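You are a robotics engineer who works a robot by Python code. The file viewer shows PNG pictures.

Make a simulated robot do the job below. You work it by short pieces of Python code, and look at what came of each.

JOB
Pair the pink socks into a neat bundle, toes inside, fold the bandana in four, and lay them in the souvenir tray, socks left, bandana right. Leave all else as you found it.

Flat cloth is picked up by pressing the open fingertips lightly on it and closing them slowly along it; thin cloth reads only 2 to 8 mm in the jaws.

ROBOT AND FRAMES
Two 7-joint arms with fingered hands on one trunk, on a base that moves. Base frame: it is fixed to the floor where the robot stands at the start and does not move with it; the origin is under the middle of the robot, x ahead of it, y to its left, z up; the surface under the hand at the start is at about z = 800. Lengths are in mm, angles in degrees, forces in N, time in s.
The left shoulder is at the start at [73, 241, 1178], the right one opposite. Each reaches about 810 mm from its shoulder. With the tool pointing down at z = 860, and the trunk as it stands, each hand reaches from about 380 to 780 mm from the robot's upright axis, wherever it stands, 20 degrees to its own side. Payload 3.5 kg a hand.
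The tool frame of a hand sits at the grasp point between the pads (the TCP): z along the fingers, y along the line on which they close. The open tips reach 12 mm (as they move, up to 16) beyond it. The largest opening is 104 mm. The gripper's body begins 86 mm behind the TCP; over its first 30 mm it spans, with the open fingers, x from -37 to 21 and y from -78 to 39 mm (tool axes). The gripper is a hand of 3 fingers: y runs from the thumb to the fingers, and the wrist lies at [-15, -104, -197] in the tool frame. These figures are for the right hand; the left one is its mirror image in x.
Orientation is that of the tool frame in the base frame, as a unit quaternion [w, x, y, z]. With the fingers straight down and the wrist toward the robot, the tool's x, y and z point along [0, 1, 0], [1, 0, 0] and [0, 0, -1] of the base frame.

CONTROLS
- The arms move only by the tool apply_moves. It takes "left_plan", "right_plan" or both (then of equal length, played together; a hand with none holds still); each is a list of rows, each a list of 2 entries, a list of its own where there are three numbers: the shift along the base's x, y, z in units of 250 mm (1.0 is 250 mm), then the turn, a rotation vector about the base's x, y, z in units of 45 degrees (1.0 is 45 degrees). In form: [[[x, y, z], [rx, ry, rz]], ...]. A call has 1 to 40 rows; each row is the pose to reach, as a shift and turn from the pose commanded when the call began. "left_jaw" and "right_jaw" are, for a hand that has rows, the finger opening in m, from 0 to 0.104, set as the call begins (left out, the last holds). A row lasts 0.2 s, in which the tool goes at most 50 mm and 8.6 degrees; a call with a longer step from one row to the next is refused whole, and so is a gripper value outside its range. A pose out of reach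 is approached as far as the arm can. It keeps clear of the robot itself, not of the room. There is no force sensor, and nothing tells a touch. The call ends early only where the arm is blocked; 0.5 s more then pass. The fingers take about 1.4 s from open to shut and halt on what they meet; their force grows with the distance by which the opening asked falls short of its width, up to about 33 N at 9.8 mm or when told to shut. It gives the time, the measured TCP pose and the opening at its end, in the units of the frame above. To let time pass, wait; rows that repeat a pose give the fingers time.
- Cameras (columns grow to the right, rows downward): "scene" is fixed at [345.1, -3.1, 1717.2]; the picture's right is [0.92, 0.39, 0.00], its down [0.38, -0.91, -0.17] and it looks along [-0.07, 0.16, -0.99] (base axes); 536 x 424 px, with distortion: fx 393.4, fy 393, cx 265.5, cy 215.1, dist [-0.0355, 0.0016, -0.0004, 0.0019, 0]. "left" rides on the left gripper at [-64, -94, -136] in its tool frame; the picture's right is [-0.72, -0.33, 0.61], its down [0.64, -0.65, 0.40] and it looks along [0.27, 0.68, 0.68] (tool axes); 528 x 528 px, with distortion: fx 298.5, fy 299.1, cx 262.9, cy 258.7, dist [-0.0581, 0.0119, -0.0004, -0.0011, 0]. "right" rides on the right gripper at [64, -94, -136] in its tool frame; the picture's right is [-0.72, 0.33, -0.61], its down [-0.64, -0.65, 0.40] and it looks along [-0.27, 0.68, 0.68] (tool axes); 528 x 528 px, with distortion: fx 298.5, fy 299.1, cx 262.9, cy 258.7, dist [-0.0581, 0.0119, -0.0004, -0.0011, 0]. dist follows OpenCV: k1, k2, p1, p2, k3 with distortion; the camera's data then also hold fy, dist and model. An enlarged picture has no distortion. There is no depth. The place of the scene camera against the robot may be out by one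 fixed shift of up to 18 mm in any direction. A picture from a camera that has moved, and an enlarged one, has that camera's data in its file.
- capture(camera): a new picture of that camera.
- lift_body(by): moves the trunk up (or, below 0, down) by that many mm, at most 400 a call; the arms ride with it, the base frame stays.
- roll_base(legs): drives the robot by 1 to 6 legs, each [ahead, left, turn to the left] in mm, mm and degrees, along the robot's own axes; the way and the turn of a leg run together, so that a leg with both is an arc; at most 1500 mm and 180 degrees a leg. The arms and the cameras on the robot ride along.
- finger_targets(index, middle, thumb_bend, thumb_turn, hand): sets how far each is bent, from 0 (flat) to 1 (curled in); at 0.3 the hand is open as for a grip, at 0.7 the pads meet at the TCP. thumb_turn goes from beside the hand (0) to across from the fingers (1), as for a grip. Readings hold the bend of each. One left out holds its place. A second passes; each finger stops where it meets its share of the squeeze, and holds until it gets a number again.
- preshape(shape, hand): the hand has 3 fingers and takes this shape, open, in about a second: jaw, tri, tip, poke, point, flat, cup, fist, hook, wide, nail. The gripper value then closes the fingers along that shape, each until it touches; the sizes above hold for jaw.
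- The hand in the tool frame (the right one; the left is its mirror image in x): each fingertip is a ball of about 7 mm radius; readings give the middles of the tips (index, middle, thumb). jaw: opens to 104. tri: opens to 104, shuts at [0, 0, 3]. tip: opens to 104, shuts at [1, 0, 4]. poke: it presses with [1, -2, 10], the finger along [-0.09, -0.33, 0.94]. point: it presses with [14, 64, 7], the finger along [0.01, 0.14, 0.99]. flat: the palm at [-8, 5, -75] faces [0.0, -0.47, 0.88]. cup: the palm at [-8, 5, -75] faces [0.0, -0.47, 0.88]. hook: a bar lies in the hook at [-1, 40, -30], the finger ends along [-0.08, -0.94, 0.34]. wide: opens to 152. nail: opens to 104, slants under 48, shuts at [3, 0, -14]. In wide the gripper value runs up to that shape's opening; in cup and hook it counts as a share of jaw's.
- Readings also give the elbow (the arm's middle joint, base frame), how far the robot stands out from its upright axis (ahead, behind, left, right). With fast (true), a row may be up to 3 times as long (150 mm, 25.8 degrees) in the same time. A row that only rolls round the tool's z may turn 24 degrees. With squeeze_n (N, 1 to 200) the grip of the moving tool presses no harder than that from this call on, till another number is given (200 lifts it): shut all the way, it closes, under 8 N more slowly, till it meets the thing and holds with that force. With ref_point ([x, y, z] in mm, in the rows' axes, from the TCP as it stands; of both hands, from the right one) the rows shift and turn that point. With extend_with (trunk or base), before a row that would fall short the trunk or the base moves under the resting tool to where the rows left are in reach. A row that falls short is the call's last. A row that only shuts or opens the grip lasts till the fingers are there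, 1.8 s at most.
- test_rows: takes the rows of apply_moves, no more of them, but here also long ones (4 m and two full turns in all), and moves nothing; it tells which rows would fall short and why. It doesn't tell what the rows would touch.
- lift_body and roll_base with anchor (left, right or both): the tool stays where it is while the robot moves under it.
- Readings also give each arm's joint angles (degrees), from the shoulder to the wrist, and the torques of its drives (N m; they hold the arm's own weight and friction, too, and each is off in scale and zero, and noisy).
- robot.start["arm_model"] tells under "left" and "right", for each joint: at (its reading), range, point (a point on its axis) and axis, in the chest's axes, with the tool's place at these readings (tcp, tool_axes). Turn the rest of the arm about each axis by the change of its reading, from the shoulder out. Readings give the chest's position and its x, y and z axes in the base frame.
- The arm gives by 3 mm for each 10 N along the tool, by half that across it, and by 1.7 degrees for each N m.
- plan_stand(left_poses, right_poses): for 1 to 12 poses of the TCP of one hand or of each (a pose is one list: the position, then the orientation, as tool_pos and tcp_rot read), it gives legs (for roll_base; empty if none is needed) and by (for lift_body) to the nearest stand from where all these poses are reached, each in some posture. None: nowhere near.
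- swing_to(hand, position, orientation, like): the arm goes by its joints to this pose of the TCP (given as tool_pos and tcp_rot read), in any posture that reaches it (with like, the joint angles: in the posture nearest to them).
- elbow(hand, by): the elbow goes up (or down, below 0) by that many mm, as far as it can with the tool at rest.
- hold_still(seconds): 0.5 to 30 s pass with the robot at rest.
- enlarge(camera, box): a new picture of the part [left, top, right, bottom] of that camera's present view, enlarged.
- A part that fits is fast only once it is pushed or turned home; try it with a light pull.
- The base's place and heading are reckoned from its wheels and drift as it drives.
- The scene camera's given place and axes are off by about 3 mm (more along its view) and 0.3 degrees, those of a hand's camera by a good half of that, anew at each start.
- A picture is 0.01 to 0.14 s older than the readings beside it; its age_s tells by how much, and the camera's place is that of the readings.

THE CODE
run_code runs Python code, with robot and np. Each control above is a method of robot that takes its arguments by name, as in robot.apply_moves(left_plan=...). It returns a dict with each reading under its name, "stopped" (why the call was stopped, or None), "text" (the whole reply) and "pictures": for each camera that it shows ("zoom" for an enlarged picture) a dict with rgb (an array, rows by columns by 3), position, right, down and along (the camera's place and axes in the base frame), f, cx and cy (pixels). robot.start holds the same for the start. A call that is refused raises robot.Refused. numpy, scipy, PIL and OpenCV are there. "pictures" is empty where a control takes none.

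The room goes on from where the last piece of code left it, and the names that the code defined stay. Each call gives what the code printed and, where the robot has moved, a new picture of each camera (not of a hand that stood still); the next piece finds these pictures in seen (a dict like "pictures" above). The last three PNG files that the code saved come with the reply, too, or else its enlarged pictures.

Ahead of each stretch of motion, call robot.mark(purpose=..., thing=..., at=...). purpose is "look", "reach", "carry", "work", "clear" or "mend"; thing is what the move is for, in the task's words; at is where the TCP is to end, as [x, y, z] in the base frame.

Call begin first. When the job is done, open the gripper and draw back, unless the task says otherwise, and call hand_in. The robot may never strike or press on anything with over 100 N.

Request:
begin()

```text
The code runs in /workdir/runs/start0.
time: 0.0
left_tool_pos: [440.8, 234.2, 957.0]
left_tcp_rot: [0.0, 0.707, 0.707, 0.0]
left_finger_gap: 103.4
left_shape: jaw
left_bend: [0.3, 0.3, 0.3, 0.97]
left_fingertips: [[-5.1, 57.7, 2.7], [10.7, 59.3, 4.2], [-0.2, -59.6, 1.8]]
left_joint angles: [31.9, 28.0, -12.5, 137.7, 25.6, -114.4, 31.5]
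left_joint torques: [6.07, 2.66, 2.29, 2.01, -0.33, 0.61, 0.04]
left_elbow: [207.9, 375.7, 943.8]
right_tool_pos: [554.2, -121.7, 991.3]
right_tcp_rot: [0.0, 0.707, 0.707, 0.0]
right_finger_gap: 103.5
right_shape: jaw
right_bend: [0.3, 0.3, 0.3, 0.97]
right_fingertips: [[5.7, 58.5, 2.9], [-10.6, 58.2, 4.6], [0.0, -59.0, 1.7]]
right_joint angles: [64.7, 21.7, -43.8, 107.3, 29.7, -104.8, 48.5]
right_joint torques: [12.53, -1.39, 4.14, 2.5, -0.3, 0.41, 0.18]
right_elbow: [324.7, -333.6, 1034.3]
trunk travel left (down, up): [-275.0, 479.0]
robot x, y, heading: [-0.7, -1.3, 0.2]
stands out: [630.0, 240.0, 443.0, 404.0]
chest position: [54.0, -0.5, 1180.7]
chest axes: [[0.989, 0.0, -0.1482], [0.0, 1.0, 0.0], [0.1482, 0.0, 0.989]]
at 0 s; pictures: scene, right, left
```

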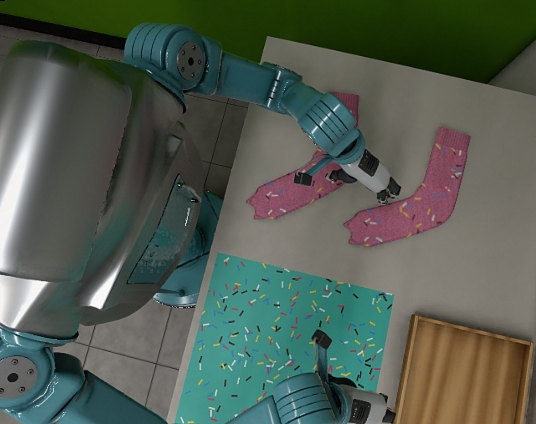

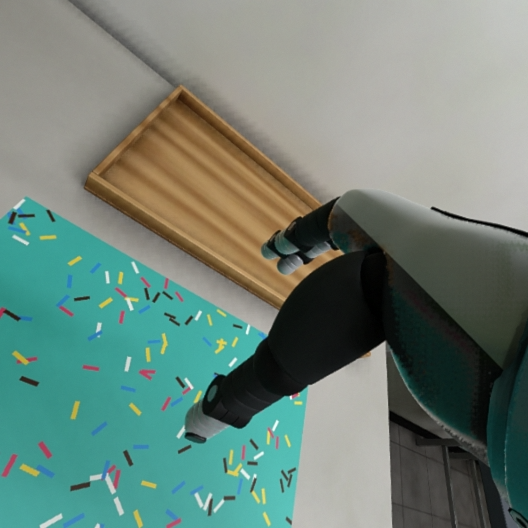

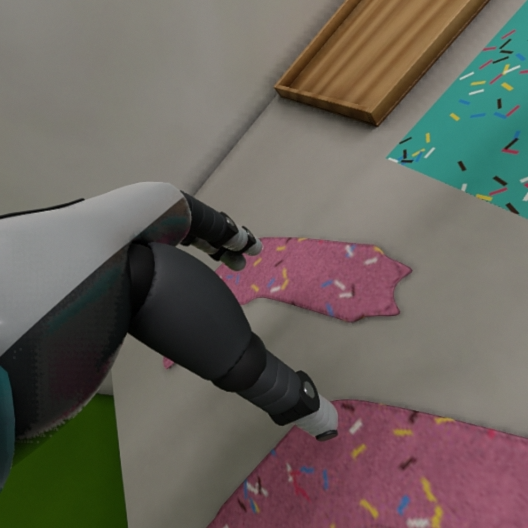

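```python
import numpy as np, cv2
from PIL import Image
S=robot.start
print(S.keys())
for k,v in S['pictures'].items():
    print(k,{a:b for a,b in v.items() if a!='rgb'})
print(S['arm_model'])
r=robot.enlarge(camera='scene',box=[220,40,500,260])
print(r['text'])
z=r['pictures']['zoom']; print({a:b for a,b in z.items() if a!='rgb'}, z['rgb'].shape)
Image.fromarray(z['rgb']).save('z1.png')
r=robot.enlarge(camera='scene',box=[160,220,536,424])
z2=r['pictures']['zoom']
Image.fromarray(z2['rgb']).save('z2.png')
Image.fromarray(S['pictures']['scene']['rgb']).resize((1608,1272),Image.BICUBIC).save('s0.png')
```

```text
dict_keys(['stopped', 'text', 'time', 'left_tool_pos', 'left_tcp_rot', 'left_finger_gap', 'left_shape', 'left_bend', 'left_fingertips', 'left_joint angles', 'left_joint torques', 'left_elbow', 'right_tool_pos', 'right_tcp_rot', 'right_finger_gap', 'right_shape', 'right_bend', 'right_fingertips', 'right_joint angles', 'right_joint torques', 'right_elbow', 'trunk travel left (down, up)', 'robot x, y, heading', 'stands out', 'chest position', 'chest axes', 'pictures', 'arm_model'])
scene {'position': array([ 345.1,   -3.1, 1717.2]), 'right': array([0.9211, 0.3893, 0.    ]), 'down': array([ 0.3837, -0.9079, -0.1688]), 'along': array([-0.0657,  0.1555, -0.9857]), 'f': 393.4, 'cx': 265.5, 'cy': 215.1, 'fy': 393.0, 'dist': array([-0.0355,  0.0016, -0.0004,  0.0019,  0.    ]), 'model': 'radial', 'age_s': 0.058}
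right {'position': array([ 459.4,  -57.5, 1127.2]), 'right': array([ 0.3263, -0.7195,  0.613 ]), 'down': array([-0.6533, -0.6405, -0.4039]), 'along': array([ 0.6832, -0.2687, -0.679 ]), 'f': 298.5, 'cx': 262.9, 'cy': 258.7, 'fy': 299.1, 'dist': array([-0.0581,  0.0119, -0.0004, -0.0011,  0.    ]), 'model': 'radial', 'age_s': 0.019}
left {'position': array([ 346.2,  170. , 1093.8]), 'right': array([-0.3254, -0.7188, -0.6145]), 'down': array([-0.6525,  0.6409, -0.4043]), 'along': array([ 0.6843,  0.2694, -0.6776]), 'f': 298.5, 'cx': 262.9, 'cy': 258.7, 'fy': 299.1, 'dist': array([-0.0581,  0.0119, -0.0004, -0.0011,  0.    ]), 'model': 'radial', 'age_s': 0.03}
{'left': {'at': [31.88, 27.96, -12.49, 137.67, 25.62, -114.4, 31.46], 'range': [[-66.0, 170.0], [-23.0, 147.0], [-147.0, 147.0], [2.0, 144.0], [-164.0, 164.0], [-115.0, 115.0], [-172.0, 172.0]], 'point': [[20.0, 173.5, 0.0], [20.0, 240.5, 0.0], [62.2, 282.9, -67.9], [186.1, 376.4, -213.9], [236.1, 339.1, -144.1], [283.3, 249.1, 15.6], [322.5, 249.1, -22.9]], 'axis': [[0.0, -1.0, 0.0], [0.8491, 0.0, 0.5282], [-0.4665, -0.4689, 0.75], [0.0581, -0.8624, -0.503], [-0.2494, 0.4753, -0.8437], [-0.3656, -0.853, -0.3725], [-0.7136, -0.0001, 0.7005]], 'slides': [False, False, False, False, False, False, False], 'tcp': [415.8, 234.0, -163.9], 'tool_axes': [[-0.0001, 1.0, 0.0], [0.9889, 0.0001, 0.1483], [0.1483, 0.0, -0.9889]]}, 'right': {'at': [64.67, 21.7, -43.81, 107.25, 29.71, -104.84, 48.49], 'range': [[-66.0, 170.0], [-23.0, 147.0], [-147.0, 147.0], [2.0, 144.0], [-164.0, 164.0], [-115.0, 115.0], [-172.0, 172.0]], 'point': [[20.0, -173.5, 0.0], [20.0, -240.5, 0.0], [96.0, -274.0, -36.0], [288.8, -333.6, -104.3], [340.2, -273.7, -53.9], [390.7, -136.7, 66.5], [429.9, -136.7, 28.0]], 'axis': [[0.0, -1.0, 0.0], [-0.4279, 0.0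, -0.9038], [0.8398, -0.3698, -0.3976], [0.055, -0.6705, 0.7399], [0.2668, 0.7239, 0.6362], [0.5247, -0.6628, 0.5342], [0.7131, -0.0004, -0.7011]], 'slides': [False, False, False, False, False, False, False], 'tcp': [523.1, -121.7, -113.1], 'tool_axes': [[0.0004, 1.0, -0.0003], [0.989, -0.0003, 0.1476], [0.1476, -0.0003, -0.989]]}}
1.88 times; it has an f, cx and cy of its own
{'position': array([ 345.1,   -3.1, 1717.2]), 'right': array([0.9211, 0.3893, 0.    ]), 'down': array([ 0.3837, -0.9079, -0.1688]), 'along': array([-0.0657,  0.1555, -0.9857]), 'f': 740.5, 'cx': 87.0, 'cy': 335.4, 'age_s': 0.058} (421, 536, 3)
at 0 s; pictures: z1.png, z2.png, s0.png
```

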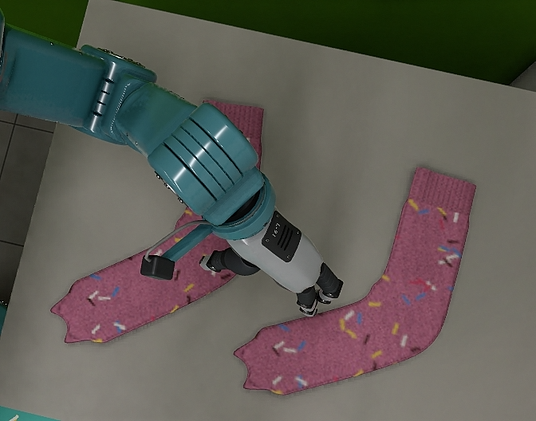

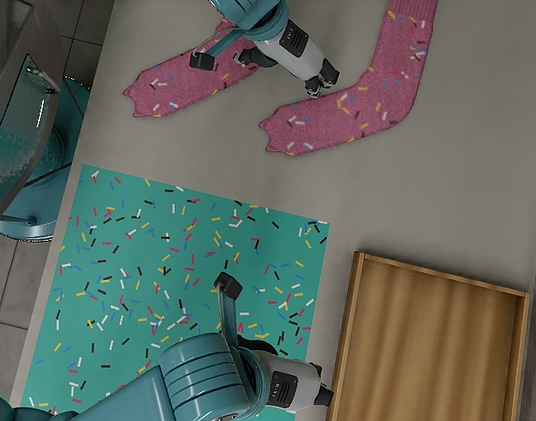

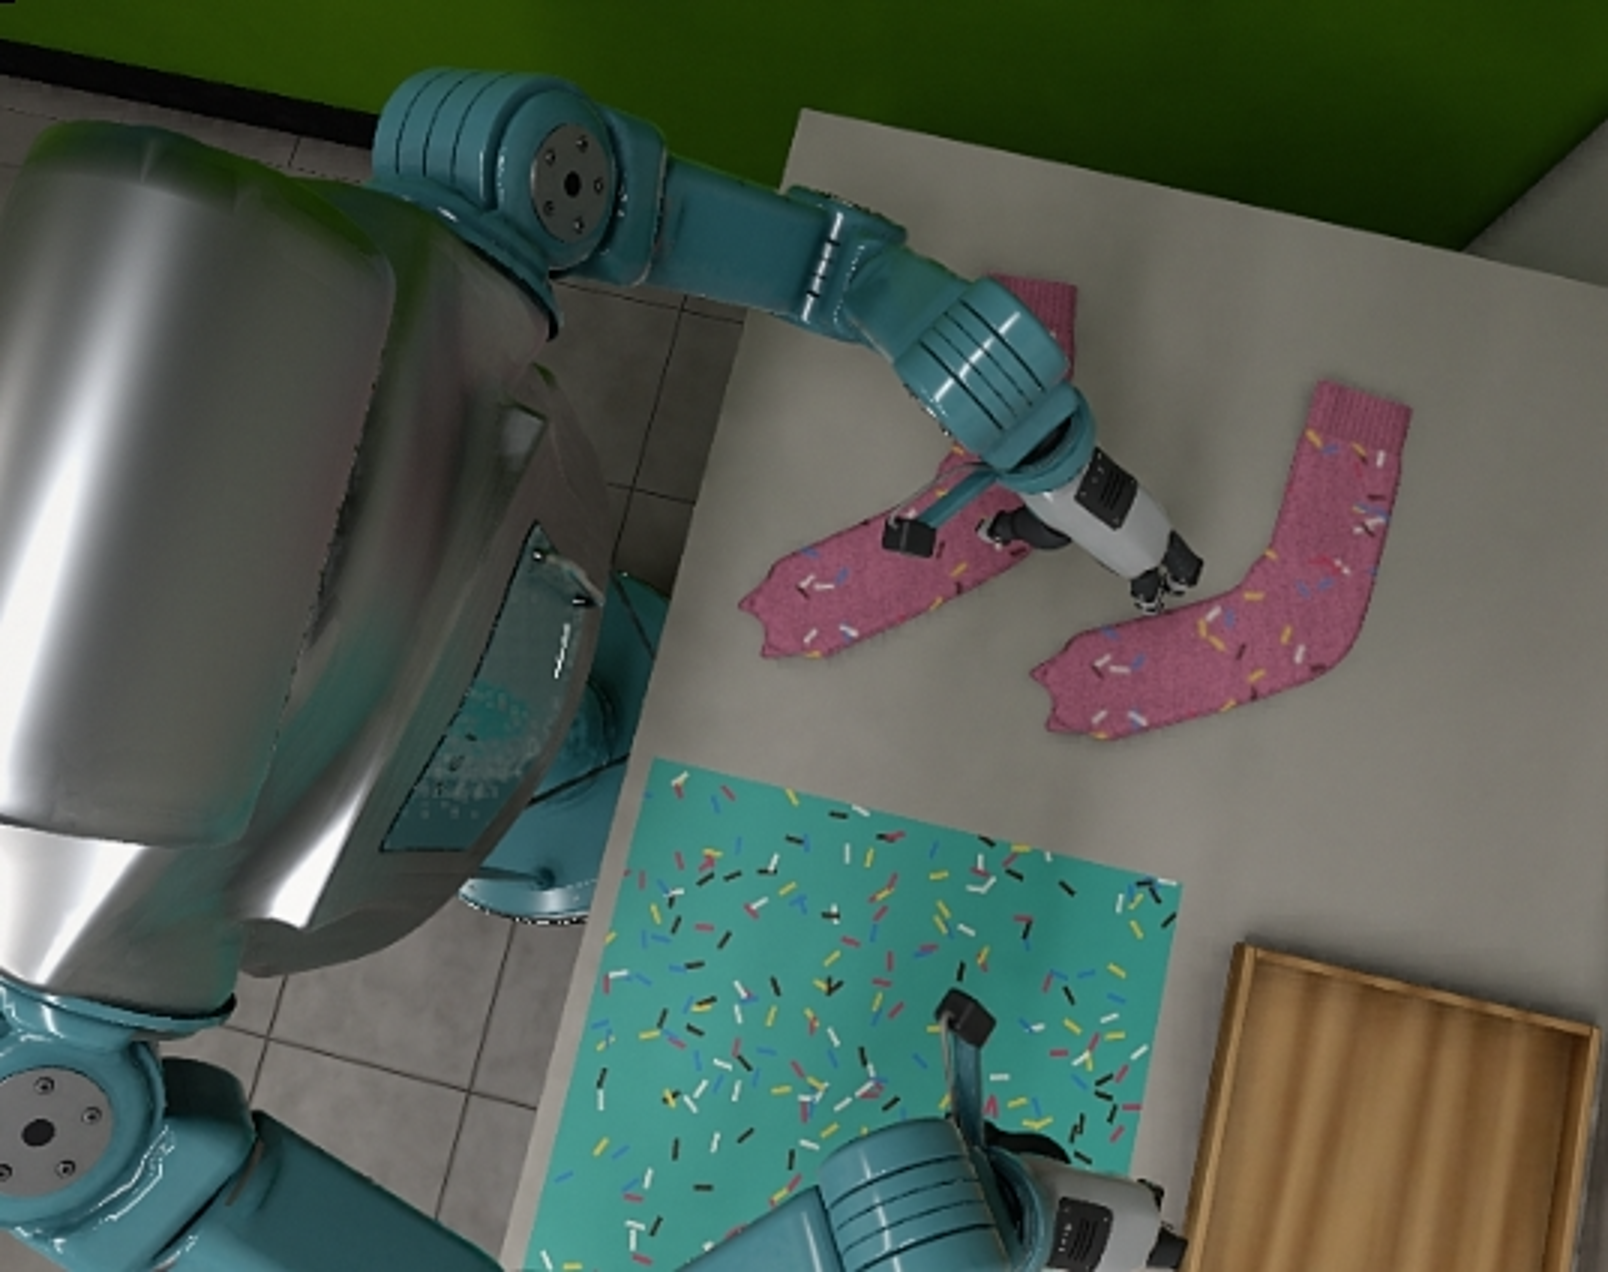

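```python
def K(c):
    return np.array([[c['f'],0,c['cx']],[0,c.get('fy',c['f']),c['cy']],[0,0,1.]])
def D(c):
    d=c.get('dist',None)
    return np.zeros(5) if d is None else np.array(d,float)
def RC(c): return np.array([c['right'],c['down'],c['along']],float)
def ray(c,uv):
    p=cv2.undistortPoints(np.array(uv,float).reshape(-1,1,2),K(c),D(c)).reshape(-1,2)
    d=np.c_[p,np.ones(len(p))]@RC(c)
    return d/np.linalg.norm(d,axis=1,keepdims=True)
def onz(c,uv,z=800):
    d=ray(c,uv); o=np.array(c['position'],float)
    t=(z-o[2])/d[:,2]
    return o+d*t[:,None]
def proj(c,P):
    P=np.array(P,float).reshape(-1,3)
    q=(P-np.array(c['position']))@RC(c).T
    x=q[:,0]/q[:,2]; y=q[:,1]/q[:,2]
    k1,k2,p1,p2,k3=D(c); r2=x*x+y*y
    f=1+k1*r2+k2*r2**2+k3*r2**3
    xd=x*f+2*p1*x*y+p2*(r2+2*x*x); yd=y*f+p1*(r2+2*y*y)+2*p2*x*y
    Km=K(c)
    uv=np.c_[Km[0,0]*xd+Km[0,2],Km[1,1]*yd+Km[1,2]]
    uv[(q[:,2]<1)|(r2>4)]=-1000
    return uv
def tri(cs,uvs):
    A=np.zeros((3,3));b=np.zeros(3)
    for c,uv in zip(cs,uvs):
        d=ray(c,[uv])[0]; M=np.eye(3)-np.outer(d,d); A+=M;b+=M@np.array(c['position'])
    P=np.linalg.solve(A,b)
    return P,[np.round(proj(c,P)[0]-uv,1) for c,uv in zip(cs,uvs)]
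def ortho(c,xr=(150,1000),yr=(-550,600),z=800,s=1.0,grid=50,name=None):
    # picture: up = +x, left = +y
    xs=np.arange(xr[1],xr[0],-1/s); ys=np.arange(yr[1],yr[0],-1/s)
    X,Y=np.meshgrid(xs,ys,indexing='ij')
    uv=proj(c,np.c_[X.ravel(),Y.ravel(),np.full(X.size,z)]).reshape(X.shape+(2,)).astype(np.float32)
    im=cv2.remap(np.ascontiguousarray(c['rgb']),uv[...,0],uv[...,1],cv2.INTER_CUBIC)
    if grid:
        ov=im.copy()
        for x in range(int(np.ceil(xr[0]/grid))*grid,int(xr[1])+1,grid):
            r=int(round((xr[1]-x)*s)); cv2.line(ov,(0,r),(im.shape[1],r),(255,255,255),1)
        for y in range(int(np.ceil(yr[0]/grid))*grid,int(yr[1])+1,grid):
            q=int(round((yr[1]-y)*s)); cv2.line(ov,(q,0),(q,im.shape[0]),(255,255,255),1)
        im=cv2.addWeighted(im,.75,ov,.25,0)
        for x in range(int(np.ceil(xr[0]/grid))*grid,int(xr[1])+1,grid):
            r=int(round((xr[1]-x)*s)); cv2.putText(im,str(x),(2,r-2),0,.4,(255,255,0),1)
        for y in range(int(np.ceil(yr[0]/grid))*grid,int(yr[1])+1,grid):
            q=int(round((yr[1]-y)*s)); cv2.putText(im,str(y),(q+2,12),0,.4,(255,255,0),1)
    if name: Image.fromarray(im).save(name)
    return im
P0=S['pictures']
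for k in P0: ortho(P0[k],name=f'o_{k}.png',s=1.1)
sc,L,R=P0['scene'],P0['left'],P0['right']
print(tri([sc,L,R],[(393.6,294.3),(386.5,157.5),(26,196)]))
print(tri([L,R],[(386.5,157.5),(26,196)]))
```

```text
(array([624.03061836,  80.64031803, 805.93188484]), [array([-1. ,  1.8]), array([-1.2,  1.6]), array([-1.6, -2.6])])
(array([623.62970243,  78.12890208, 806.04480415]), [array([0.7, 0.3]), array([ 0.2, -0.8])])
at 0 s; pictures: o_scene.png, o_right.png, o_left.png
```

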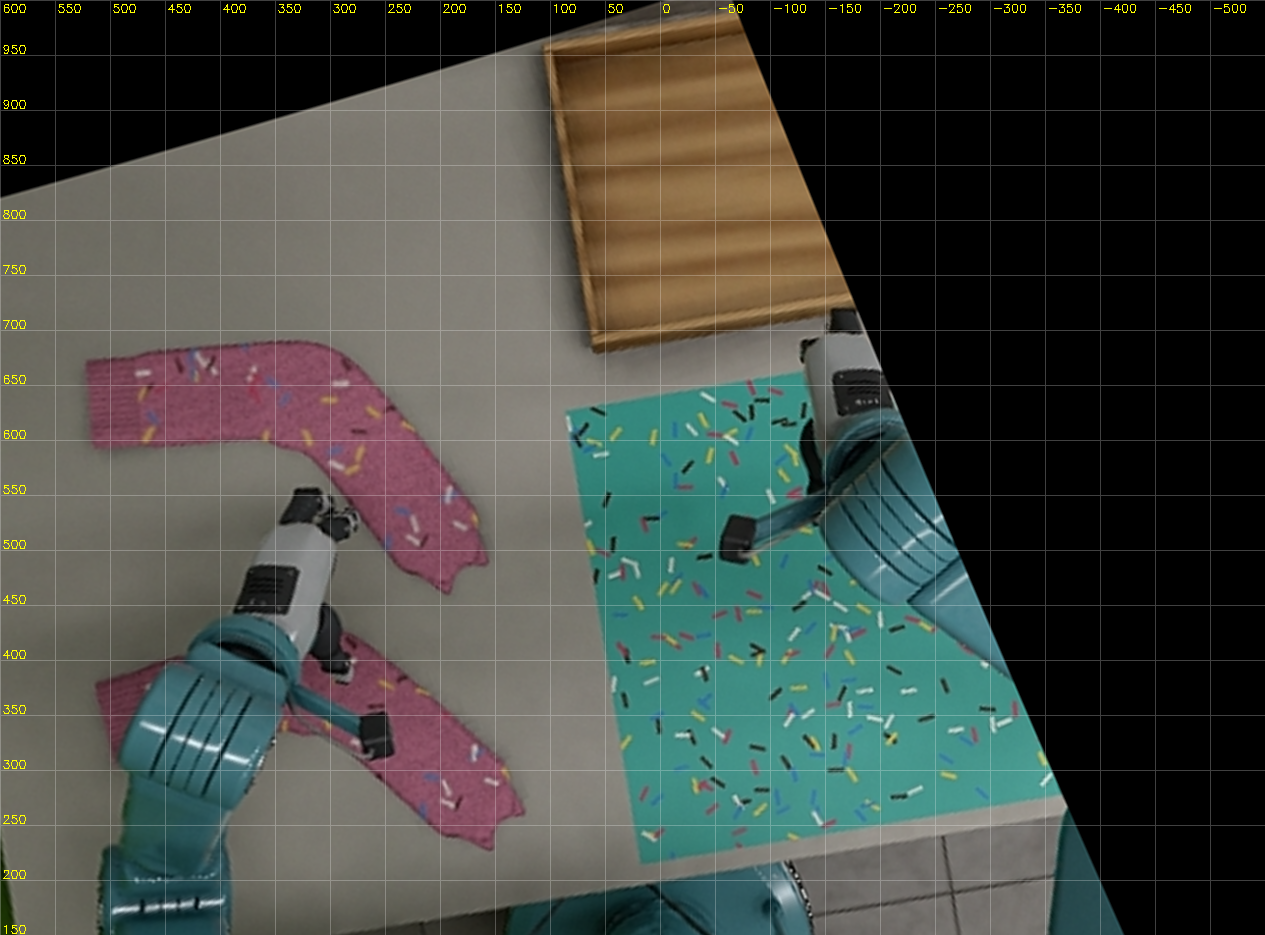

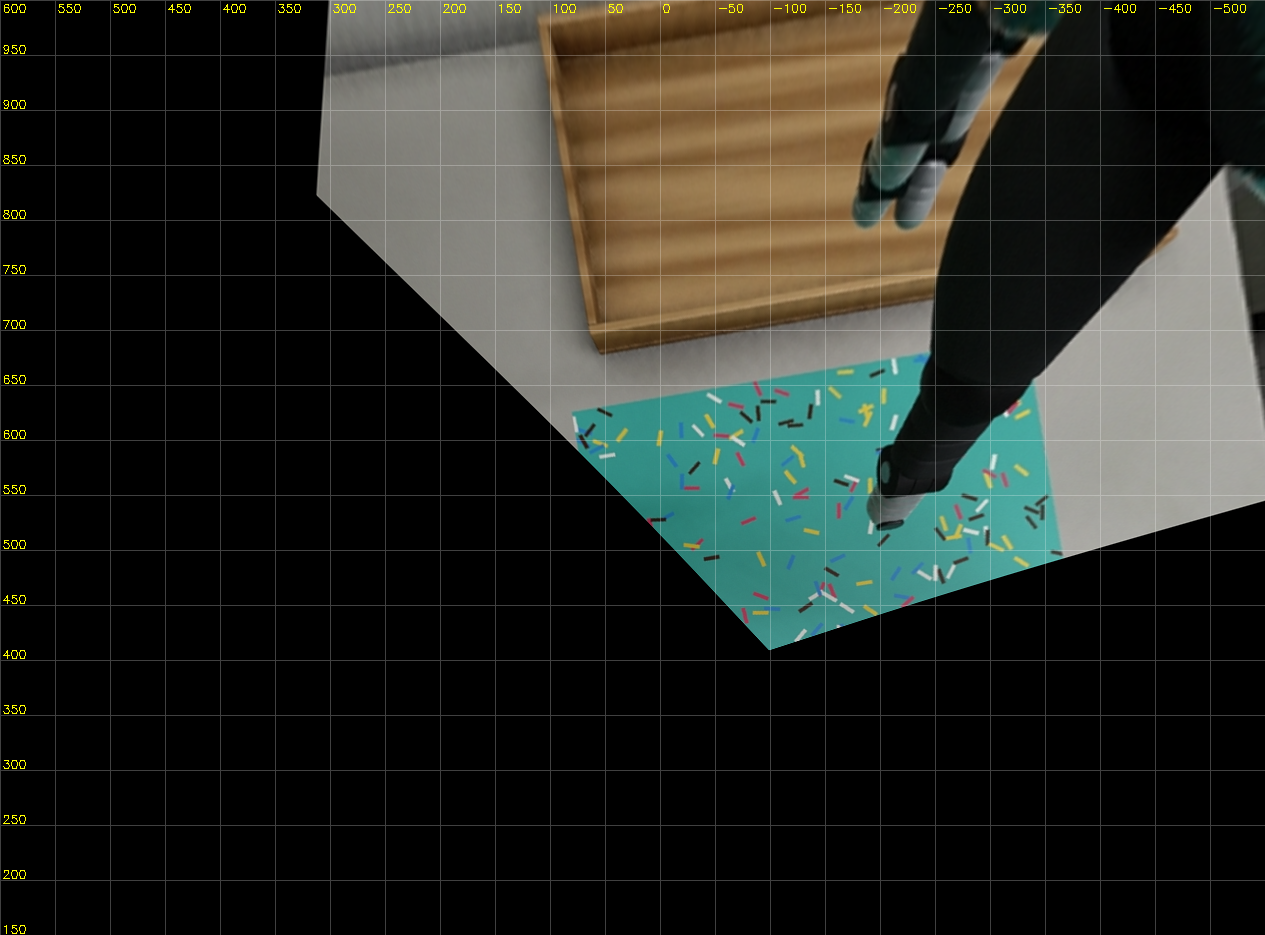

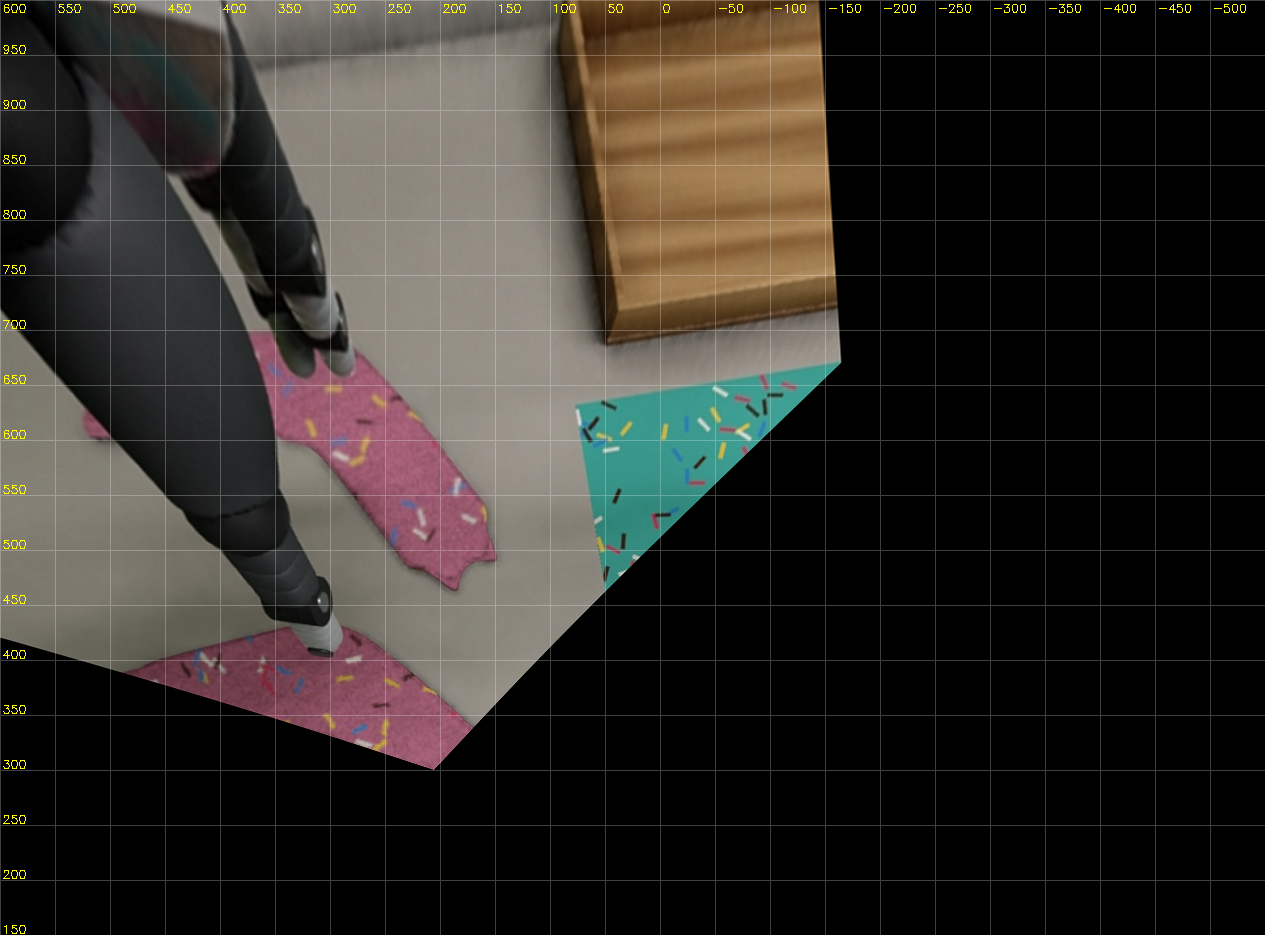

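```python
r=robot.enlarge(camera='left',box=[210,200,430,380]); zl=r['pictures']['zoom']; Image.fromarray(zl['rgb']).save('z1.png')
r=robot.enlarge(camera='scene',box=[335,115,485,260]); zs=r['pictures']['zoom']; Image.fromarray(zs['rgb']).save('z2.png')
r=robot.enlarge(camera='right',box=[250,250,450,450]); zr=r['pictures']['zoom']; Image.fromarray(zr['rgb']).save('z3.png')
# table height from the two hand cameras by matching the print
def shift(a,b):
    a=cv2.cvtColor(a,cv2.COLOR_RGB2LAB).astype(np.float32); b=cv2.cvtColor(b,cv2.COLOR_RGB2LAB).astype(np.float32)
    a-=cv2.GaussianBlur(a,(0,0),15); b-=cv2.GaussianBlur(b,(0,0),15)
    m=30
    res=cv2.matchTemplate(a,b[m:-m,m:-m],cv2.TM_CCOEFF_NORMED)
    _,mx,_,loc=cv2.minMaxLoc(res)
    return (loc[1]-m,loc[0]-m,round(mx,2))
for z in (798,800,802,804,806,808):
    o=[ortho(c,xr=(560,665),yr=(-70,80),z=z,s=2,grid=0) for c in (sc,L,R)]
    print(z,'L-R',shift(o[1],o[2]),'sc-L',shift(o[0],o[1]),'sc-R',shift(o[0],o[2]))
print('wall foot',onz(sc,[(0,24),(120,48)],0))
print('table',onz(sc,[(268,36),(535,96),(167,423)],803))
```

```text
798 L-R (-14, 12, 0.85) sc-L (12, -23, 0.81) sc-R (-1, -11, 0.87)
800 L-R (-12, 9, 0.86) sc-L (10, -20, 0.86) sc-R (-2, -12, 0.88)
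802 L-R (-10, 6, 0.86) sc-L (7, -18, 0.89) sc-R (-3, -12, 0.87)
804 L-R (-8, 3, 0.87) sc-L (5, -16, 0.92) sc-R (-3, -13, 0.87)
806 L-R (-7, 0, 0.87) sc-L (2, -13, 0.93) sc-R (-4, -14, 0.85)
808 L-R (-5, -4, 0.87) sc-L (0, -11, 0.94) sc-R (-5, -14, 0.83)
wall foot [[-1.36550541e+03  6.41686614e+02  0.00000000e+00]
 [-7.38986637e+02  7.49655138e+02 -2.27373675e-13]]
table [[ 107.31003952  575.10012363  803.        ]
 [ 792.61080688  688.28687169  803.        ]
 [ 264.99849894 -368.93587926  803.        ]]
at 0 s; pictures: z1.png, z2.png, z3.png
```

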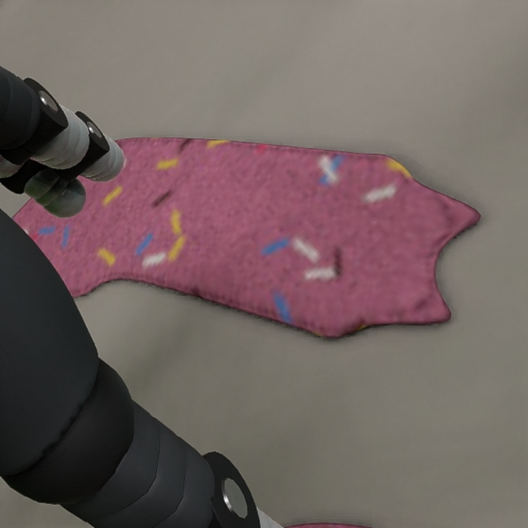

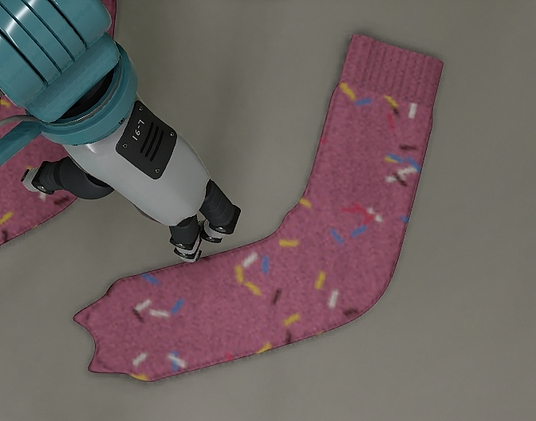

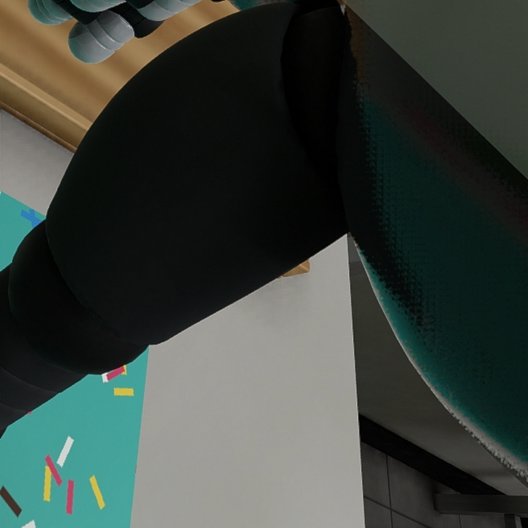

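```python
from scipy.spatial.transform import Rotation as Rot, Slerp
from scipy.optimize import least_squares
AM=S['arm_model']
def rodr(a,t):
    x,y,z=a;c=np.cos(t);s=np.sin(t);C=1-c
    return np.array([[c+x*x*C,x*y*C-z*s,x*z*C+y*s],[y*x*C+z*s,c+y*y*C,y*z*C-x*s],[z*x*C-y*s,z*y*C+x*s,c+z*z*C]])
_M={h:dict(at=np.array(AM[h]['at']),ax=np.array(AM[h]['axis'])/np.linalg.norm(AM[h]['axis'],axis=1,keepdims=True),pt=np.array(AM[h]['point']),tcp=np.array(AM[h]['tcp']),Rt=Rot.from_matrix(np.array(AM[h]['tool_axes']).T).as_matrix(),rg=np.array(AM[h]['range'])) for h in AM}
def fk(h,q,full=False):
    m=_M[h];Rm=np.eye(3);t=np.zeros(3);pts=[];axs=[]
    for i in range(7):
        pts.append(Rm@m['pt'][i]+t);axs.append(Rm@m['ax'][i])
        Ri=rodr(m['ax'][i],np.radians(q[i]-m['at'][i]))
        t=t+Rm@(m['pt'][i]-Ri@m['pt'][i]);Rm=Rm@Ri
    p=Rm@m['tcp']+t;Ro=Rm@m['Rt']
    return (p,Ro,np.array(pts),np.array(axs)) if full else (p,Ro)
R0=np.array([[0,1,0],[1,0,0],[0,0,-1.]]).T
def ori(yaw=0,pitch=0,roll=0):
    # pitch>0: fingers point on toward tool +y ; roll>0: fingers point to the left of it
    return Rot.from_euler('z',yaw,degrees=True).as_matrix()@Rot.from_euler('y',-pitch,degrees=True).as_matrix()@Rot.from_euler('x',roll,degrees=True).as_matrix()@R0
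def quat(Rm):
    q=Rot.from_matrix(Rm).as_quat();return [q[3],q[0],q[1],q[2]]
def q2R(q): return Rot.from_quat([q[1],q[2],q[3],q[0]]).as_matrix()
def chest_at(bx,by,hd,cz=1180.7,cx=54.7,pit=8.52):
    Rz=Rot.from_euler('z',hd,degrees=True).as_matrix()
    return np.array([bx,by,0])+Rz@np.array([cx,0,cz]),Rz@Rot.from_euler('y',pit,degrees=True).as_matrix()
def ik(h,p,Rm,ch,q0=None,it=80):
    m=_M[h];cp,cR=ch;pt=cR.T@(np.array(p,float)-cp);Rt=cR.T@Rm
    q=np.array(m['at'] if q0 is None else q0,float);lo,hi=m['rg'].T;mid=(lo+hi)/2;hw=(hi-lo)/2
    for k in range(it):
        pp,Ro,pts,axs=fk(h,q,True)
        e=np.r_[(pt-pp)/300,Rot.from_matrix(Rt@Ro.T).as_rotvec()]
        J=np.r_[np.cross(axs,pp-pts).T/300,axs.T]
        u=(q-mid)/hw
        g=-0.05*u**5 if k<it-15 else 0*u
        w=np.ones(7)
        for _ in range(3):
            Jw=J*w;Ji=Jw.T@np.linalg.inv(Jw@Jw.T+2e-3*np.eye(6))
            dq=w*(Ji@e+(np.eye(7)-Ji@Jw)@g)
            bad=((q+np.degrees(dq)>hi)|(q+np.degrees(dq)<lo))&((q>=hi-1e-6)|(q<=lo+1e-6))
            if not (bad&(w>0)).any():break
            w[bad]=0
        s=min(1,0.25/max(1e-9,np.abs(dq).max()))
        q=np.clip(q+np.degrees(dq*s),lo,hi)
    pp,Ro,pts,axs=fk(h,q,True)
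    err=np.linalg.norm(pt-pp)+300*np.linalg.norm(Rot.from_matrix(Rt@Ro.T).as_rotvec())
    return q,err,np.minimum(q-lo,hi-q).min(),cp+cR@pts[3]
ch=chest_at(0,0,0)
for yaw in (0,-45,-80,45):
    print('left hand yaw',yaw,' cols y=',list(range(500,-301,-100)))
    for x in range(850,249,-50):
        row=[]
        for y in range(500,-301,-100):
            q,e,mg,el=ik('left',[x,y,815],ori(yaw),ch,it=50)
            row.append('%3d'%mg if e<3 else '  .')
        print(x,' '.join(row))
```

```text
left hand yaw 0  cols y= [500, 400, 300, 200, 100, 0, -100, -200, -300]
850   .   .   .   .   .   .   .   .   .
800   .   .   .   .   .   .   .   .   .
750   .   .   .   .   .   .   .   .   .
700   .  29  40  32  21   .   .   .   .
650  33  51  45  37  28  15   .   .   .
600  52  48  43  39  31  20   4   .   .
550  49  45  39  34  30  23   9   .   .
500  49  39  31  29  25  23  11   .   .
450  44  29  20  18  21  18  12   .   .
400  36  20  11   9  15  14  12   0   .
350  29  13   3   0   7  12  11   0   .
300  24   7   .   .   1  11   8   .   .
250  21   3   .   .   .  11   9   .   .
left hand yaw -45  cols y= [500, 400, 300, 200, 100, 0, -100, -200, -300]
850   .   .   .   .   .   .   .   .   .
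800   .   .   .   .   .   .   .   .   .
750   .   .   .   .   .   .   .   .   .
700   .   .   .   .   .   .   .   .   .
650   .   .  43  41  32  20   .   .   .
600   .  40  43  45  38  27  12   .   .
550  36  40  43  43  43  31  18   0   .
500  36  41  43  39  39  35  21   5   .
450  37  42  34  27  28  35  24   8   .
400  38  37  24  17  18  25  25  10   .
350  36  29  15   8   8  17  26  10   .
300  34  23   8   0   0   9  25  10   .
250  31  18   2   .   .   4  20   9   .
left hand yaw -80  cols y= [500, 400, 300, 200, 100, 0, -100, -200, -300]
850   .   .   .   .   .   .   .   .   .
800   .   .   .   .   .   .   .   .   .
750   .   .   .   .   .   .   .   .   .
700   .   .   .   .   .   .   .   .   .
650   .   .   .   .   .   .   .   .   .
600   .   .  29  33  34  22   .   .   .
550   .  23  28  33  37  30  15   .   .
500  14  24  29  33  37  35  21   2   .
450  18  26  31  35  37  39  25   9   .
400  21  29  34  30  29  35  28  12   .
350  23  31  28  20  19  25  30  14   .
300  23  30  19  10   9  16  29  14   .
250  20  27  12   2   1   8  22  14   .
left hand yaw 45  cols y= [500, 400, 300, 200, 100, 0, -100, -200, -300]
850   .   .   .   .   .   .   .   .   .
800   .   .   .   .   .   .   .   .   .
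750   .   .   .   .   .   .   .   .   .
700   .  29  30  19   .   .   .   .   .
650  45  39  32  25  13   .   .   .   .
600  41  31  24  19  17   3   .   .   .
550  36  26  18  13  11   7   .   .   .
500  33  23  14   9   6   5   .   .   .
450  31  21  11   6   5   2   2   .   .
400  26  16  10   4   6   3   3   .   .
350  19   7   3   8   0   2   1   .   .
300  12   0   .   1   0   1   .   .   .
250   8   .   .   .   .   .   .   .   .
at 0 s; pictures: none, as the robot has not moved
```

```python
def pose(p,Rm): return [float(a) for a in p]+[float(a) for a in quat(Rm)]
for lp,rp in [([pose([632,490,815],ori(-87))],[pose([505,200,815],ori(42))]),
              ([pose([632,490,815],ori(-87)),pose([352,478,815],ori(-77))],[pose([505,200,815],ori(42)),pose([278,168,815],ori(53))]),
              ([pose([632,490,815],ori(-20)),pose([352,478,815],ori(-10))],[pose([505,200,815],ori(-20)),pose([278,168,815],ori(-10))]),
              ([pose([830,-50,830],ori(0))],[pose([860,-250,830],ori(0))]),
              ([pose([930,-150,830],ori(-80))],[pose([760,-180,830],ori(100))])]:
    try:
        r=robot.plan_stand(left_poses=lp,right_poses=rp);print(r['text'])
    except Exception as e: print('ERR',e)
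for dx in (150,200,250,300,350,400):
    r=robot.test_rows(right_plan=[[[dx/250,-80/250,-170/250],[0,0,0]]]);print(554+dx,r['text'])
ortho(zs,xr=(430,720),yr=(130,550),z=805,s=3,grid=20,name='z1.png')
```

```text
legs: [[75.0, 150.0, 0.0], [0.0, 0.0, -15.0]]
by: 0.0
legs: [[0.0, 300.0, 0.0], [0.0, 0.0, -15.0]]
by: 0.0
legs: [[-150.0, 450.0, 0.0], [0.0, 0.0, -15.0]]
by: -200.0
legs: None
by: None
legs: None
by: None
704 every row is in reach
right fingertips at the last pose, as now bent (base frame): [[762.0, -196.0, 819.0], [763.0, -213.0, 818.0], [645.0, -202.0, 820.0]]
754 right hand would fall short: row 1 (row 1: the arm is stretched; short by 19.0 mm and 0.0 degrees; the last pose is in reach with the trunk moved by -150.0 mm; with extend_with the robot looks for a place from which the rows are in reach)
right fingertips at the last pose, as now bent (base frame): [[812.0, -196.0, 819.0], [813.0, -213.0, 818.0], [695.0, -202.0, 820.0]]
804 right hand would fall short: row 1 (row 1: the arm is stretched; short by 73.0 mm and 0.0 degrees; the last pose is in reach with the trunk moved by -250.0 mm; with extend_with the robot looks for a place from which the rows are in reach)
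right fingertips at the last pose, as now bent (base frame): [[862.0, -196.0, 819.0], [863.0, -213.0, 818.0], [745.0, -202.0, 820.0]]
854 right hand would fall short: row 1 (row 1: the arm is stretched; short by 124.0 mm and 0.0 degrees; the last pose is in reach with the trunk moved by -250.0 mm; with extend_with the robot looks for a place from which the rows are in reach)
right fingertips at the last pose, as now bent (base frame): [[912.0, -196.0, 819.0], [913.0, -213.0, 818.0], [795.0, -202.0, 820.0]]
904 right hand would fall short: row 1 (row 1: the arm is stretched; short by 175.0 mm and 0.0 degrees; no clear posture reaches the last pose from here; it does with the base 200.0 mm ahead and 0.0 to the left and the trunk moved by -150.0; with extend_with the robot looks for a place from which the rows are in reach)
right fingertips at the last pose, as now bent (base frame): [[962.0, -196.0, 819.0], [963.0, -213.0, 818.0], [845.0, -202.0, 820.0]]
954 right hand would fall short: row 1 (row 1: the arm is stretched; short by 225.0 mm and 0.0 degrees; no clear posture reaches the last pose from here; it does with the base 200.0 mm ahead and 0.0 to the left and the trunk moved by -150.0; with extend_with the robot looks for a place from which the rows are in reach)
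right fingertips at the last pose, as now bent (base frame): [[1012.0, -196.0, 819.0], [1013.0, -213.0, 818.0], [895.0, -202.0, 820.0]]
at 0 s; pictures: scene, z1.png
```

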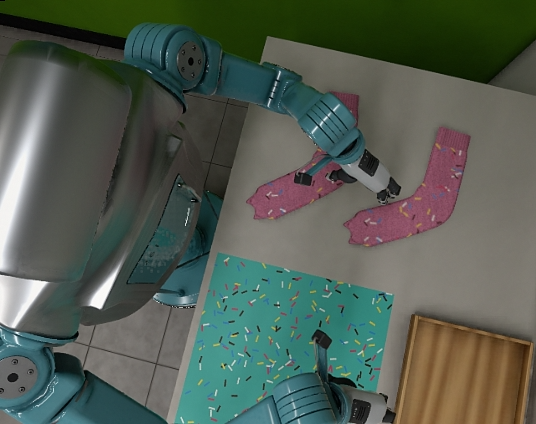

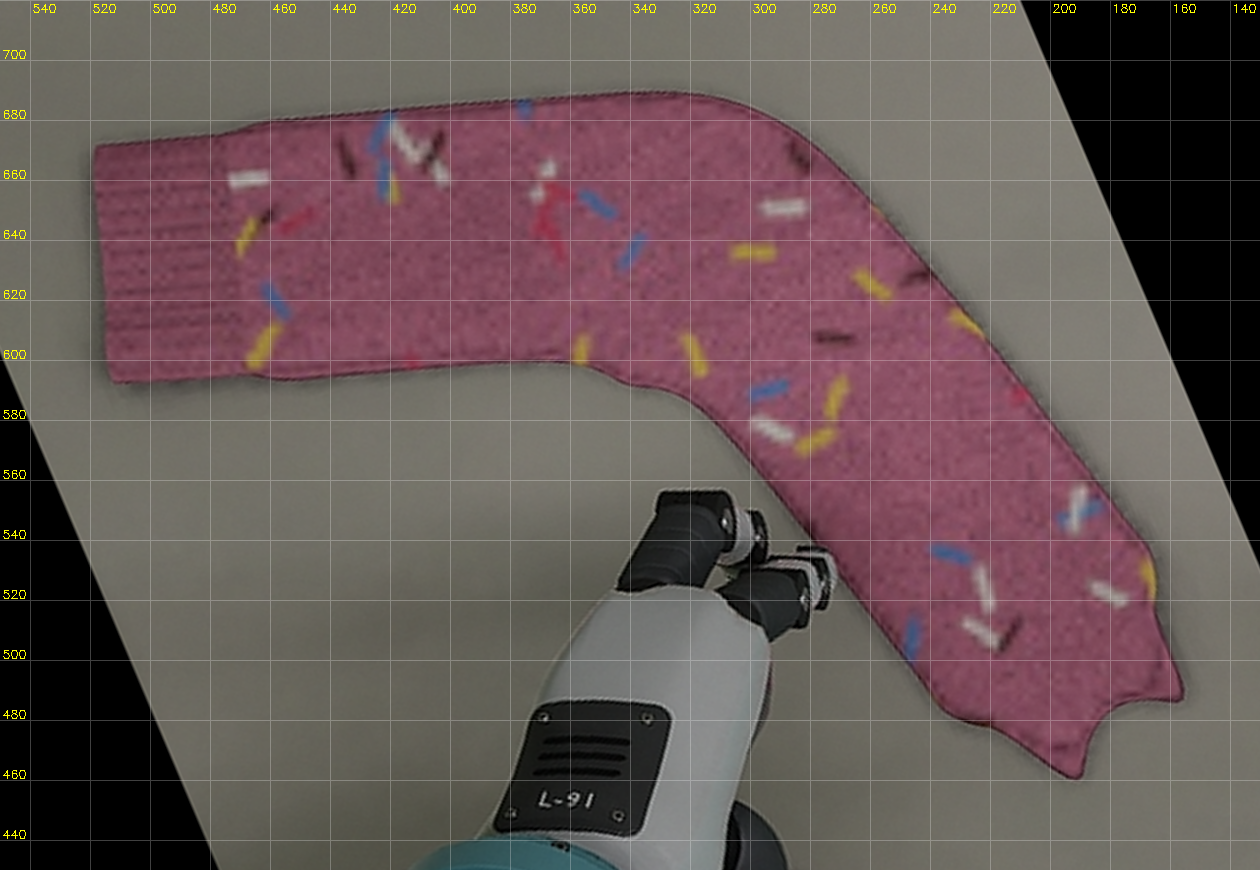

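```python
TH=9.4
def T(u,v,z=0):
    a=np.radians(TH);return np.array([u*np.cos(a)-v*np.sin(a),u*np.sin(a)+v*np.cos(a),z])
def Ti(p):
    p=np.array(p,float);a=np.radians(TH);o=p.copy();o[...,0]=p[...,0]*np.cos(a)+p[...,1]*np.sin(a);o[...,1]=-p[...,0]*np.sin(a)+p[...,1]*np.cos(a);return o
for pit in (0,30):
  for u in (700,750,800,850,900,950):
    r=robot.plan_stand(right_poses=[pose(T(u,-450,840),ori(TH,pit))]);print(pit,u,r['text'].replace('\n',' '))
print('base disc', [Ti(onz(sc,[(215,194),(221,205),(190,306),(155,298)],z)).round() for z in (0,150,300)])
print('tray', Ti(onz(sc,[(413,314),(533,342)],833)).round(), Ti(onz(R,[(91,175),(182,86),(370.5,350)],833)).round(),Ti(onz(R,[(84,188),(370,355)],803)).round())
print(tri([sc,L,R],[(413,314),(381,113),(90,175)]))
print(tri([sc,L,R],[(533,342),(275,85),(182,85)]))
print('bandana',Ti(onz(sc,[(218,252.5),(393.6,294.3),(176,423)],803)).round(),Ti(onz(R,[(26,196),(307,390),(291,527),(266,333)],803)).round())
```

```text
0 700 legs: [[150.0, -150.0, 0.0]] by: 0.0
0 750 legs: [[150.0, -150.0, 0.0], [0.0, 0.0, 15.0]] by: 0.0
0 800 legs: [[150.0, -225.0, 0.0], [0.0, 0.0, 30.0]] by: 0.0
0 850 legs: [[150.0, -225.0, 0.0], [0.0, 0.0, 30.0]] by: 0.0
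0 900 legs: [[150.0, -300.0, 0.0], [0.0, 0.0, 90.0]] by: 0.0
0 950 legs: [[150.0, -300.0, 0.0], [0.0, 0.0, 90.0]] by: 0.0
30 700 legs: [] by: -200.0
30 750 legs: [[150.0, -150.0, 0.0]] by: 0.0
30 800 legs: [[150.0, -150.0, 0.0], [0.0, 0.0, 15.0]] by: 0.0
30 850 legs: [[150.0, -225.0, 0.0], [0.0, 0.0, 30.0]] by: 0.0
30 900 legs: [[75.0, -300.0, 0.0], [0.0, 0.0, 60.0]] by: -100.0
30 950 legs: [[75.0, -300.0, 0.0], [0.0, 0.0, 60.0]] by: -100.0
base disc [array([[  29.,  267.,    0.],
       [  68.,  225.,    0.],
       [  49., -233.,    0.],
       [-106., -236.,    0.]]), array([[  56.,  238.,  150.],
       [  92.,  200.,  150.],
       [  75., -218.,  150.],
       [ -67., -221.,  150.]]), array([[  83.,  210.,  300.],
       [ 115.,  175.,  300.],
       [ 100., -203.,  300.],
       [ -28., -205.,  300.]])]
tray [[671. -51. 833.]
 [942. -51. 833.]] [[ 674.  -61.  833.]
 [ 933.  -62.  833.]
 [ 684. -547.  833.]] [[ 676.  -58.  803.]
 [ 698. -588.  803.]]
(array([669.38575838,  51.58314825, 833.10328943]), [array([-1.6,  3. ]), array([-6.3,  0.6]), array([-4.2,  1.4])])
(array([935.17672591,  96.2021663 , 834.19309287]), [array([-1.5,  3. ]), array([-1.2,  2.1]), array([-0.8, -2.6])])
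bandana [[ 217.  -19.  803.]
 [ 631.  -18.  803.]
 [ 220. -402.  803.]] [[ 629.  -24.  803.]
 [ 582. -438.  803.]
 [ 427. -439.  803.]
 [ 631. -348.  803.]]
at 0 s; pictures: scene
```

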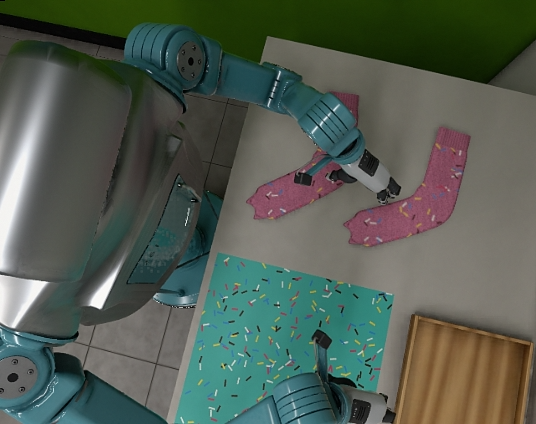

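```python
def dirv(a): return np.array([np.cos(np.radians(a)),np.sin(np.radians(a)),0])
Cb=np.array([631,510,815.]);Tb=np.array([473,167,815.]);Ca=np.array([340,498,815.]);Ta=np.array([243,133,815.])
tasks=[('left',Cb+45*dirv(-86),ori(-86)),('left',Ca+45*dirv(-76),ori(-76)),
       ('right',Tb+55*dirv(39),ori(39)),('right',Ta+55*dirv(49),ori(49)),
       ('right',np.array([340,240,940.]),ori(70,-15)),('right',np.array([365,335,830.]),ori(85,-30)),
       ('left',np.array([372,367,940.]),ori(-90,-15)),('left',np.array([340,260,840.]),ori(-110,-30))]
res=[]
for u0 in (-100,-50,0,50):
  for v0 in (200,260,320,380):
    for hd in (-30,-15,0):
        b=T(u0,v0);ch=chest_at(b[0],b[1],hd)
        o=[ik(h,p,Rm,ch,it=45) for h,p,Rm in tasks]
        mg=[int(x[2]) if x[1]<3 else -int(x[1]) for x in o]
        res.append((min(mg),u0,v0,hd,b[:2].round().tolist(),mg))
for x in sorted(res,reverse=True)[:15]: print(x)
```

```text
(9, 50, 380, -15, [-13.0, 383.0], [35, 9, 43, 10, 23, 23, 15, 16])
(7, 50, 320, -15, [-3.0, 324.0], [32, 7, 37, 8, 23, 13, 10, 13])
(6, 0, 320, -15, [-52.0, 316.0], [9, 16, 29, 17, 25, 6, 15, 15])
(2, 50, 260, -15, [7.0, 265.0], [29, 8, 31, 8, 23, 2, 4, 12])
(0, 50, 380, -30, [-13.0, 383.0], [35, 0, 20, 23, 25, 4, 4, 12])
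(-6, 50, 200, 0, [17.0, 205.0], [-6, 19, 42, 1, 19, 9, 14, 13])
(-10, 50, 260, 0, [7.0, 265.0], [-5, 17, 42, -10, 15, 20, 16, 15])
(-13, 50, 320, 0, [-3.0, 324.0], [-13, 18, 41, -13, 11, 22, 16, 17])
(-13, 0, 380, -15, [-62.0, 375.0], [-13, 18, 34, 19, 24, 16, 16, 17])
(-27, 50, 380, 0, [-13.0, 383.0], [-27, 21, 43, 0, 9, 22, 17, 8])
(-27, 0, 260, -15, [-42.0, 257.0], [9, 17, 23, 17, 25, -27, 14, 13])
(-31, 0, 380, -30, [-62.0, 375.0], [33, 8, -3, 34, 24, -31, 13, 14])
(-39, 50, 320, -30, [-3.0, 324.0], [34, 0, 16, 20, 23, -39, -16, 11])
(-58, -50, 320, -15, [-102.0, 308.0], [-58, 26, 17, 27, 26, -9, 16, 16])
(-61, 0, 260, 0, [-42.0, 257.0], [-61, 27, 44, 5, 22, 17, 16, 16])
at 0 s; pictures: none, as the robot has not moved
```

```python
for uv in [(490,81),(535,40)]:
    d=Ti(ray(sc,[uv])[0]);o=Ti(sc['position']);t=(968-o[0])/d[0];print('corner',(o+t*d).round())
print('skirting',Ti(onz(sc,[(2,25),(122,47)],0)).round(),Ti(onz(sc,[(2,13),(122,36)],80)).round())
print('far wall',Ti(onz(L,[(275,95),(200,190)],803)).round(),Ti(onz(R,[(175,86),(70,0)],803)).round())
for b,hd in (((-30,310),-15),((-20,300),-12),((-30,340),-15)):
    ch=chest_at(b[0],b[1],hd)
    print(b,hd)
    for h,p,Rm in tasks:
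        q,e,mg,el=ik(h,p,Rm,ch);print(' ',h,q.round(),round(e,1),round(mg),'elbow uv',Ti(el).round())
```

```text
corner [968. 835. 401.]
corner [968. 837. 650.]
skirting [[-1230.   853.     0.]
 [ -599.   868.    -0.]] [[-1181.   871.    80.]
 [ -572.   879.    80.]]
far wall [[978. -62. 803.]
 [969. 189. 803.]] [[968. -47. 803.]
 [967. 146. 803.]]
(-30, 310) -15
  left [ 62.  29. -27.  40.  75. -82. -81.] 0.0 33 elbow uv [ 456.  525. 1039.]
  left [ -7.  51.  -4. 132.  65. -66. -29.] 0.0 12 elbow uv [264. 722. 987.]
  right [ 61.  10. -63.  74.  50. -59.  -1.] 0.0 33 elbow uv [ 203.  -65. 1004.]
  right [ 37.  39. -62. 131.  38. -68.  10.] 0.0 13 elbow uv [  39. -148.  964.]
  right [ 79.  15. -74. 110.  74. -84.   5.] 0.0 31 elbow uv [ 227. -104. 1088.]
  right [ 74. -14. -87.  71.  66. -84. -16.] 0.0 9 elbow uv [ 269.   47. 1061.]
  left [ 61.  47. -51. 129.  78. -90.  -4.] 0.0 15 elbow uv [ 444.  610. 1058.]
  left [ 68.  19. -78. 108.  64. -92. -11.] 0.0 23 elbow uv [ 450.  457. 1031.]
(-20, 300) -12
  left [ 64.  26. -28.  39.  74. -82. -82.] 0.0 33 elbow uv [ 455.  521. 1041.]
  left [ -4.  51.  -7. 131.  66. -67. -30.] 0.0 13 elbow uv [259. 718. 985.]
  right [ 58.  14. -62.  81.  46. -60.   4.] 0.0 37 elbow uv [213. -84. 995.]
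  right [ 34.  41. -62. 135.  34. -68.  15.] 0.0 9 elbow uv [  54. -161.  963.]
  right [ 79.  18. -74. 115.  73. -85.  10.] 0.0 29 elbow uv [ 249. -115. 1086.]
  right [ 74. -12. -87.  76.  66. -85. -11.] 0.0 11 elbow uv [ 289.   34. 1058.]
  left [ 63.  45. -53. 129.  78. -90.  -5.] 0.0 15 elbow uv [ 441.  610. 1059.]
  left [ 68.  17. -80. 108.  64. -92. -11.] 0.0 23 elbow uv [ 449.  458. 1032.]
(-30, 340) -15
  left [ 62.  26. -28.  41.  74. -80. -77.] 0.0 35 elbow uv [ 461.  542. 1036.]
  left [  0.  49. -13. 132.  60. -68. -24.] 0.0 12 elbow uv [284. 734. 974.]
  right [ 60.  13. -61.  75.  52. -59.  -5.] 0.0 36 elbow uv [ 198.  -51. 1003.]
  right [ 35.  44. -58. 131.  43. -65.   6.] 0.0 13 elbow uv [  23. -133.  975.]
  right [ 78.  20. -72. 112.  75. -84.   2.] 0.0 31 elbow uv [ 215.  -96. 1085.]
  right [ 74.  -9. -86.  77.  67. -85. -16.] 0.0 14 elbow uv [ 269.   47. 1058.]
  left [ 65.  42. -55. 126.  76. -90.  -1.] 0.0 18 elbow uv [ 460.  610. 1058.]
  left [ 69.  13. -79. 102.  64. -92. -11.] 0.0 23 elbow uv [ 450.  458. 1034.]
at 0 s; pictures: none, as the robot has not moved
```

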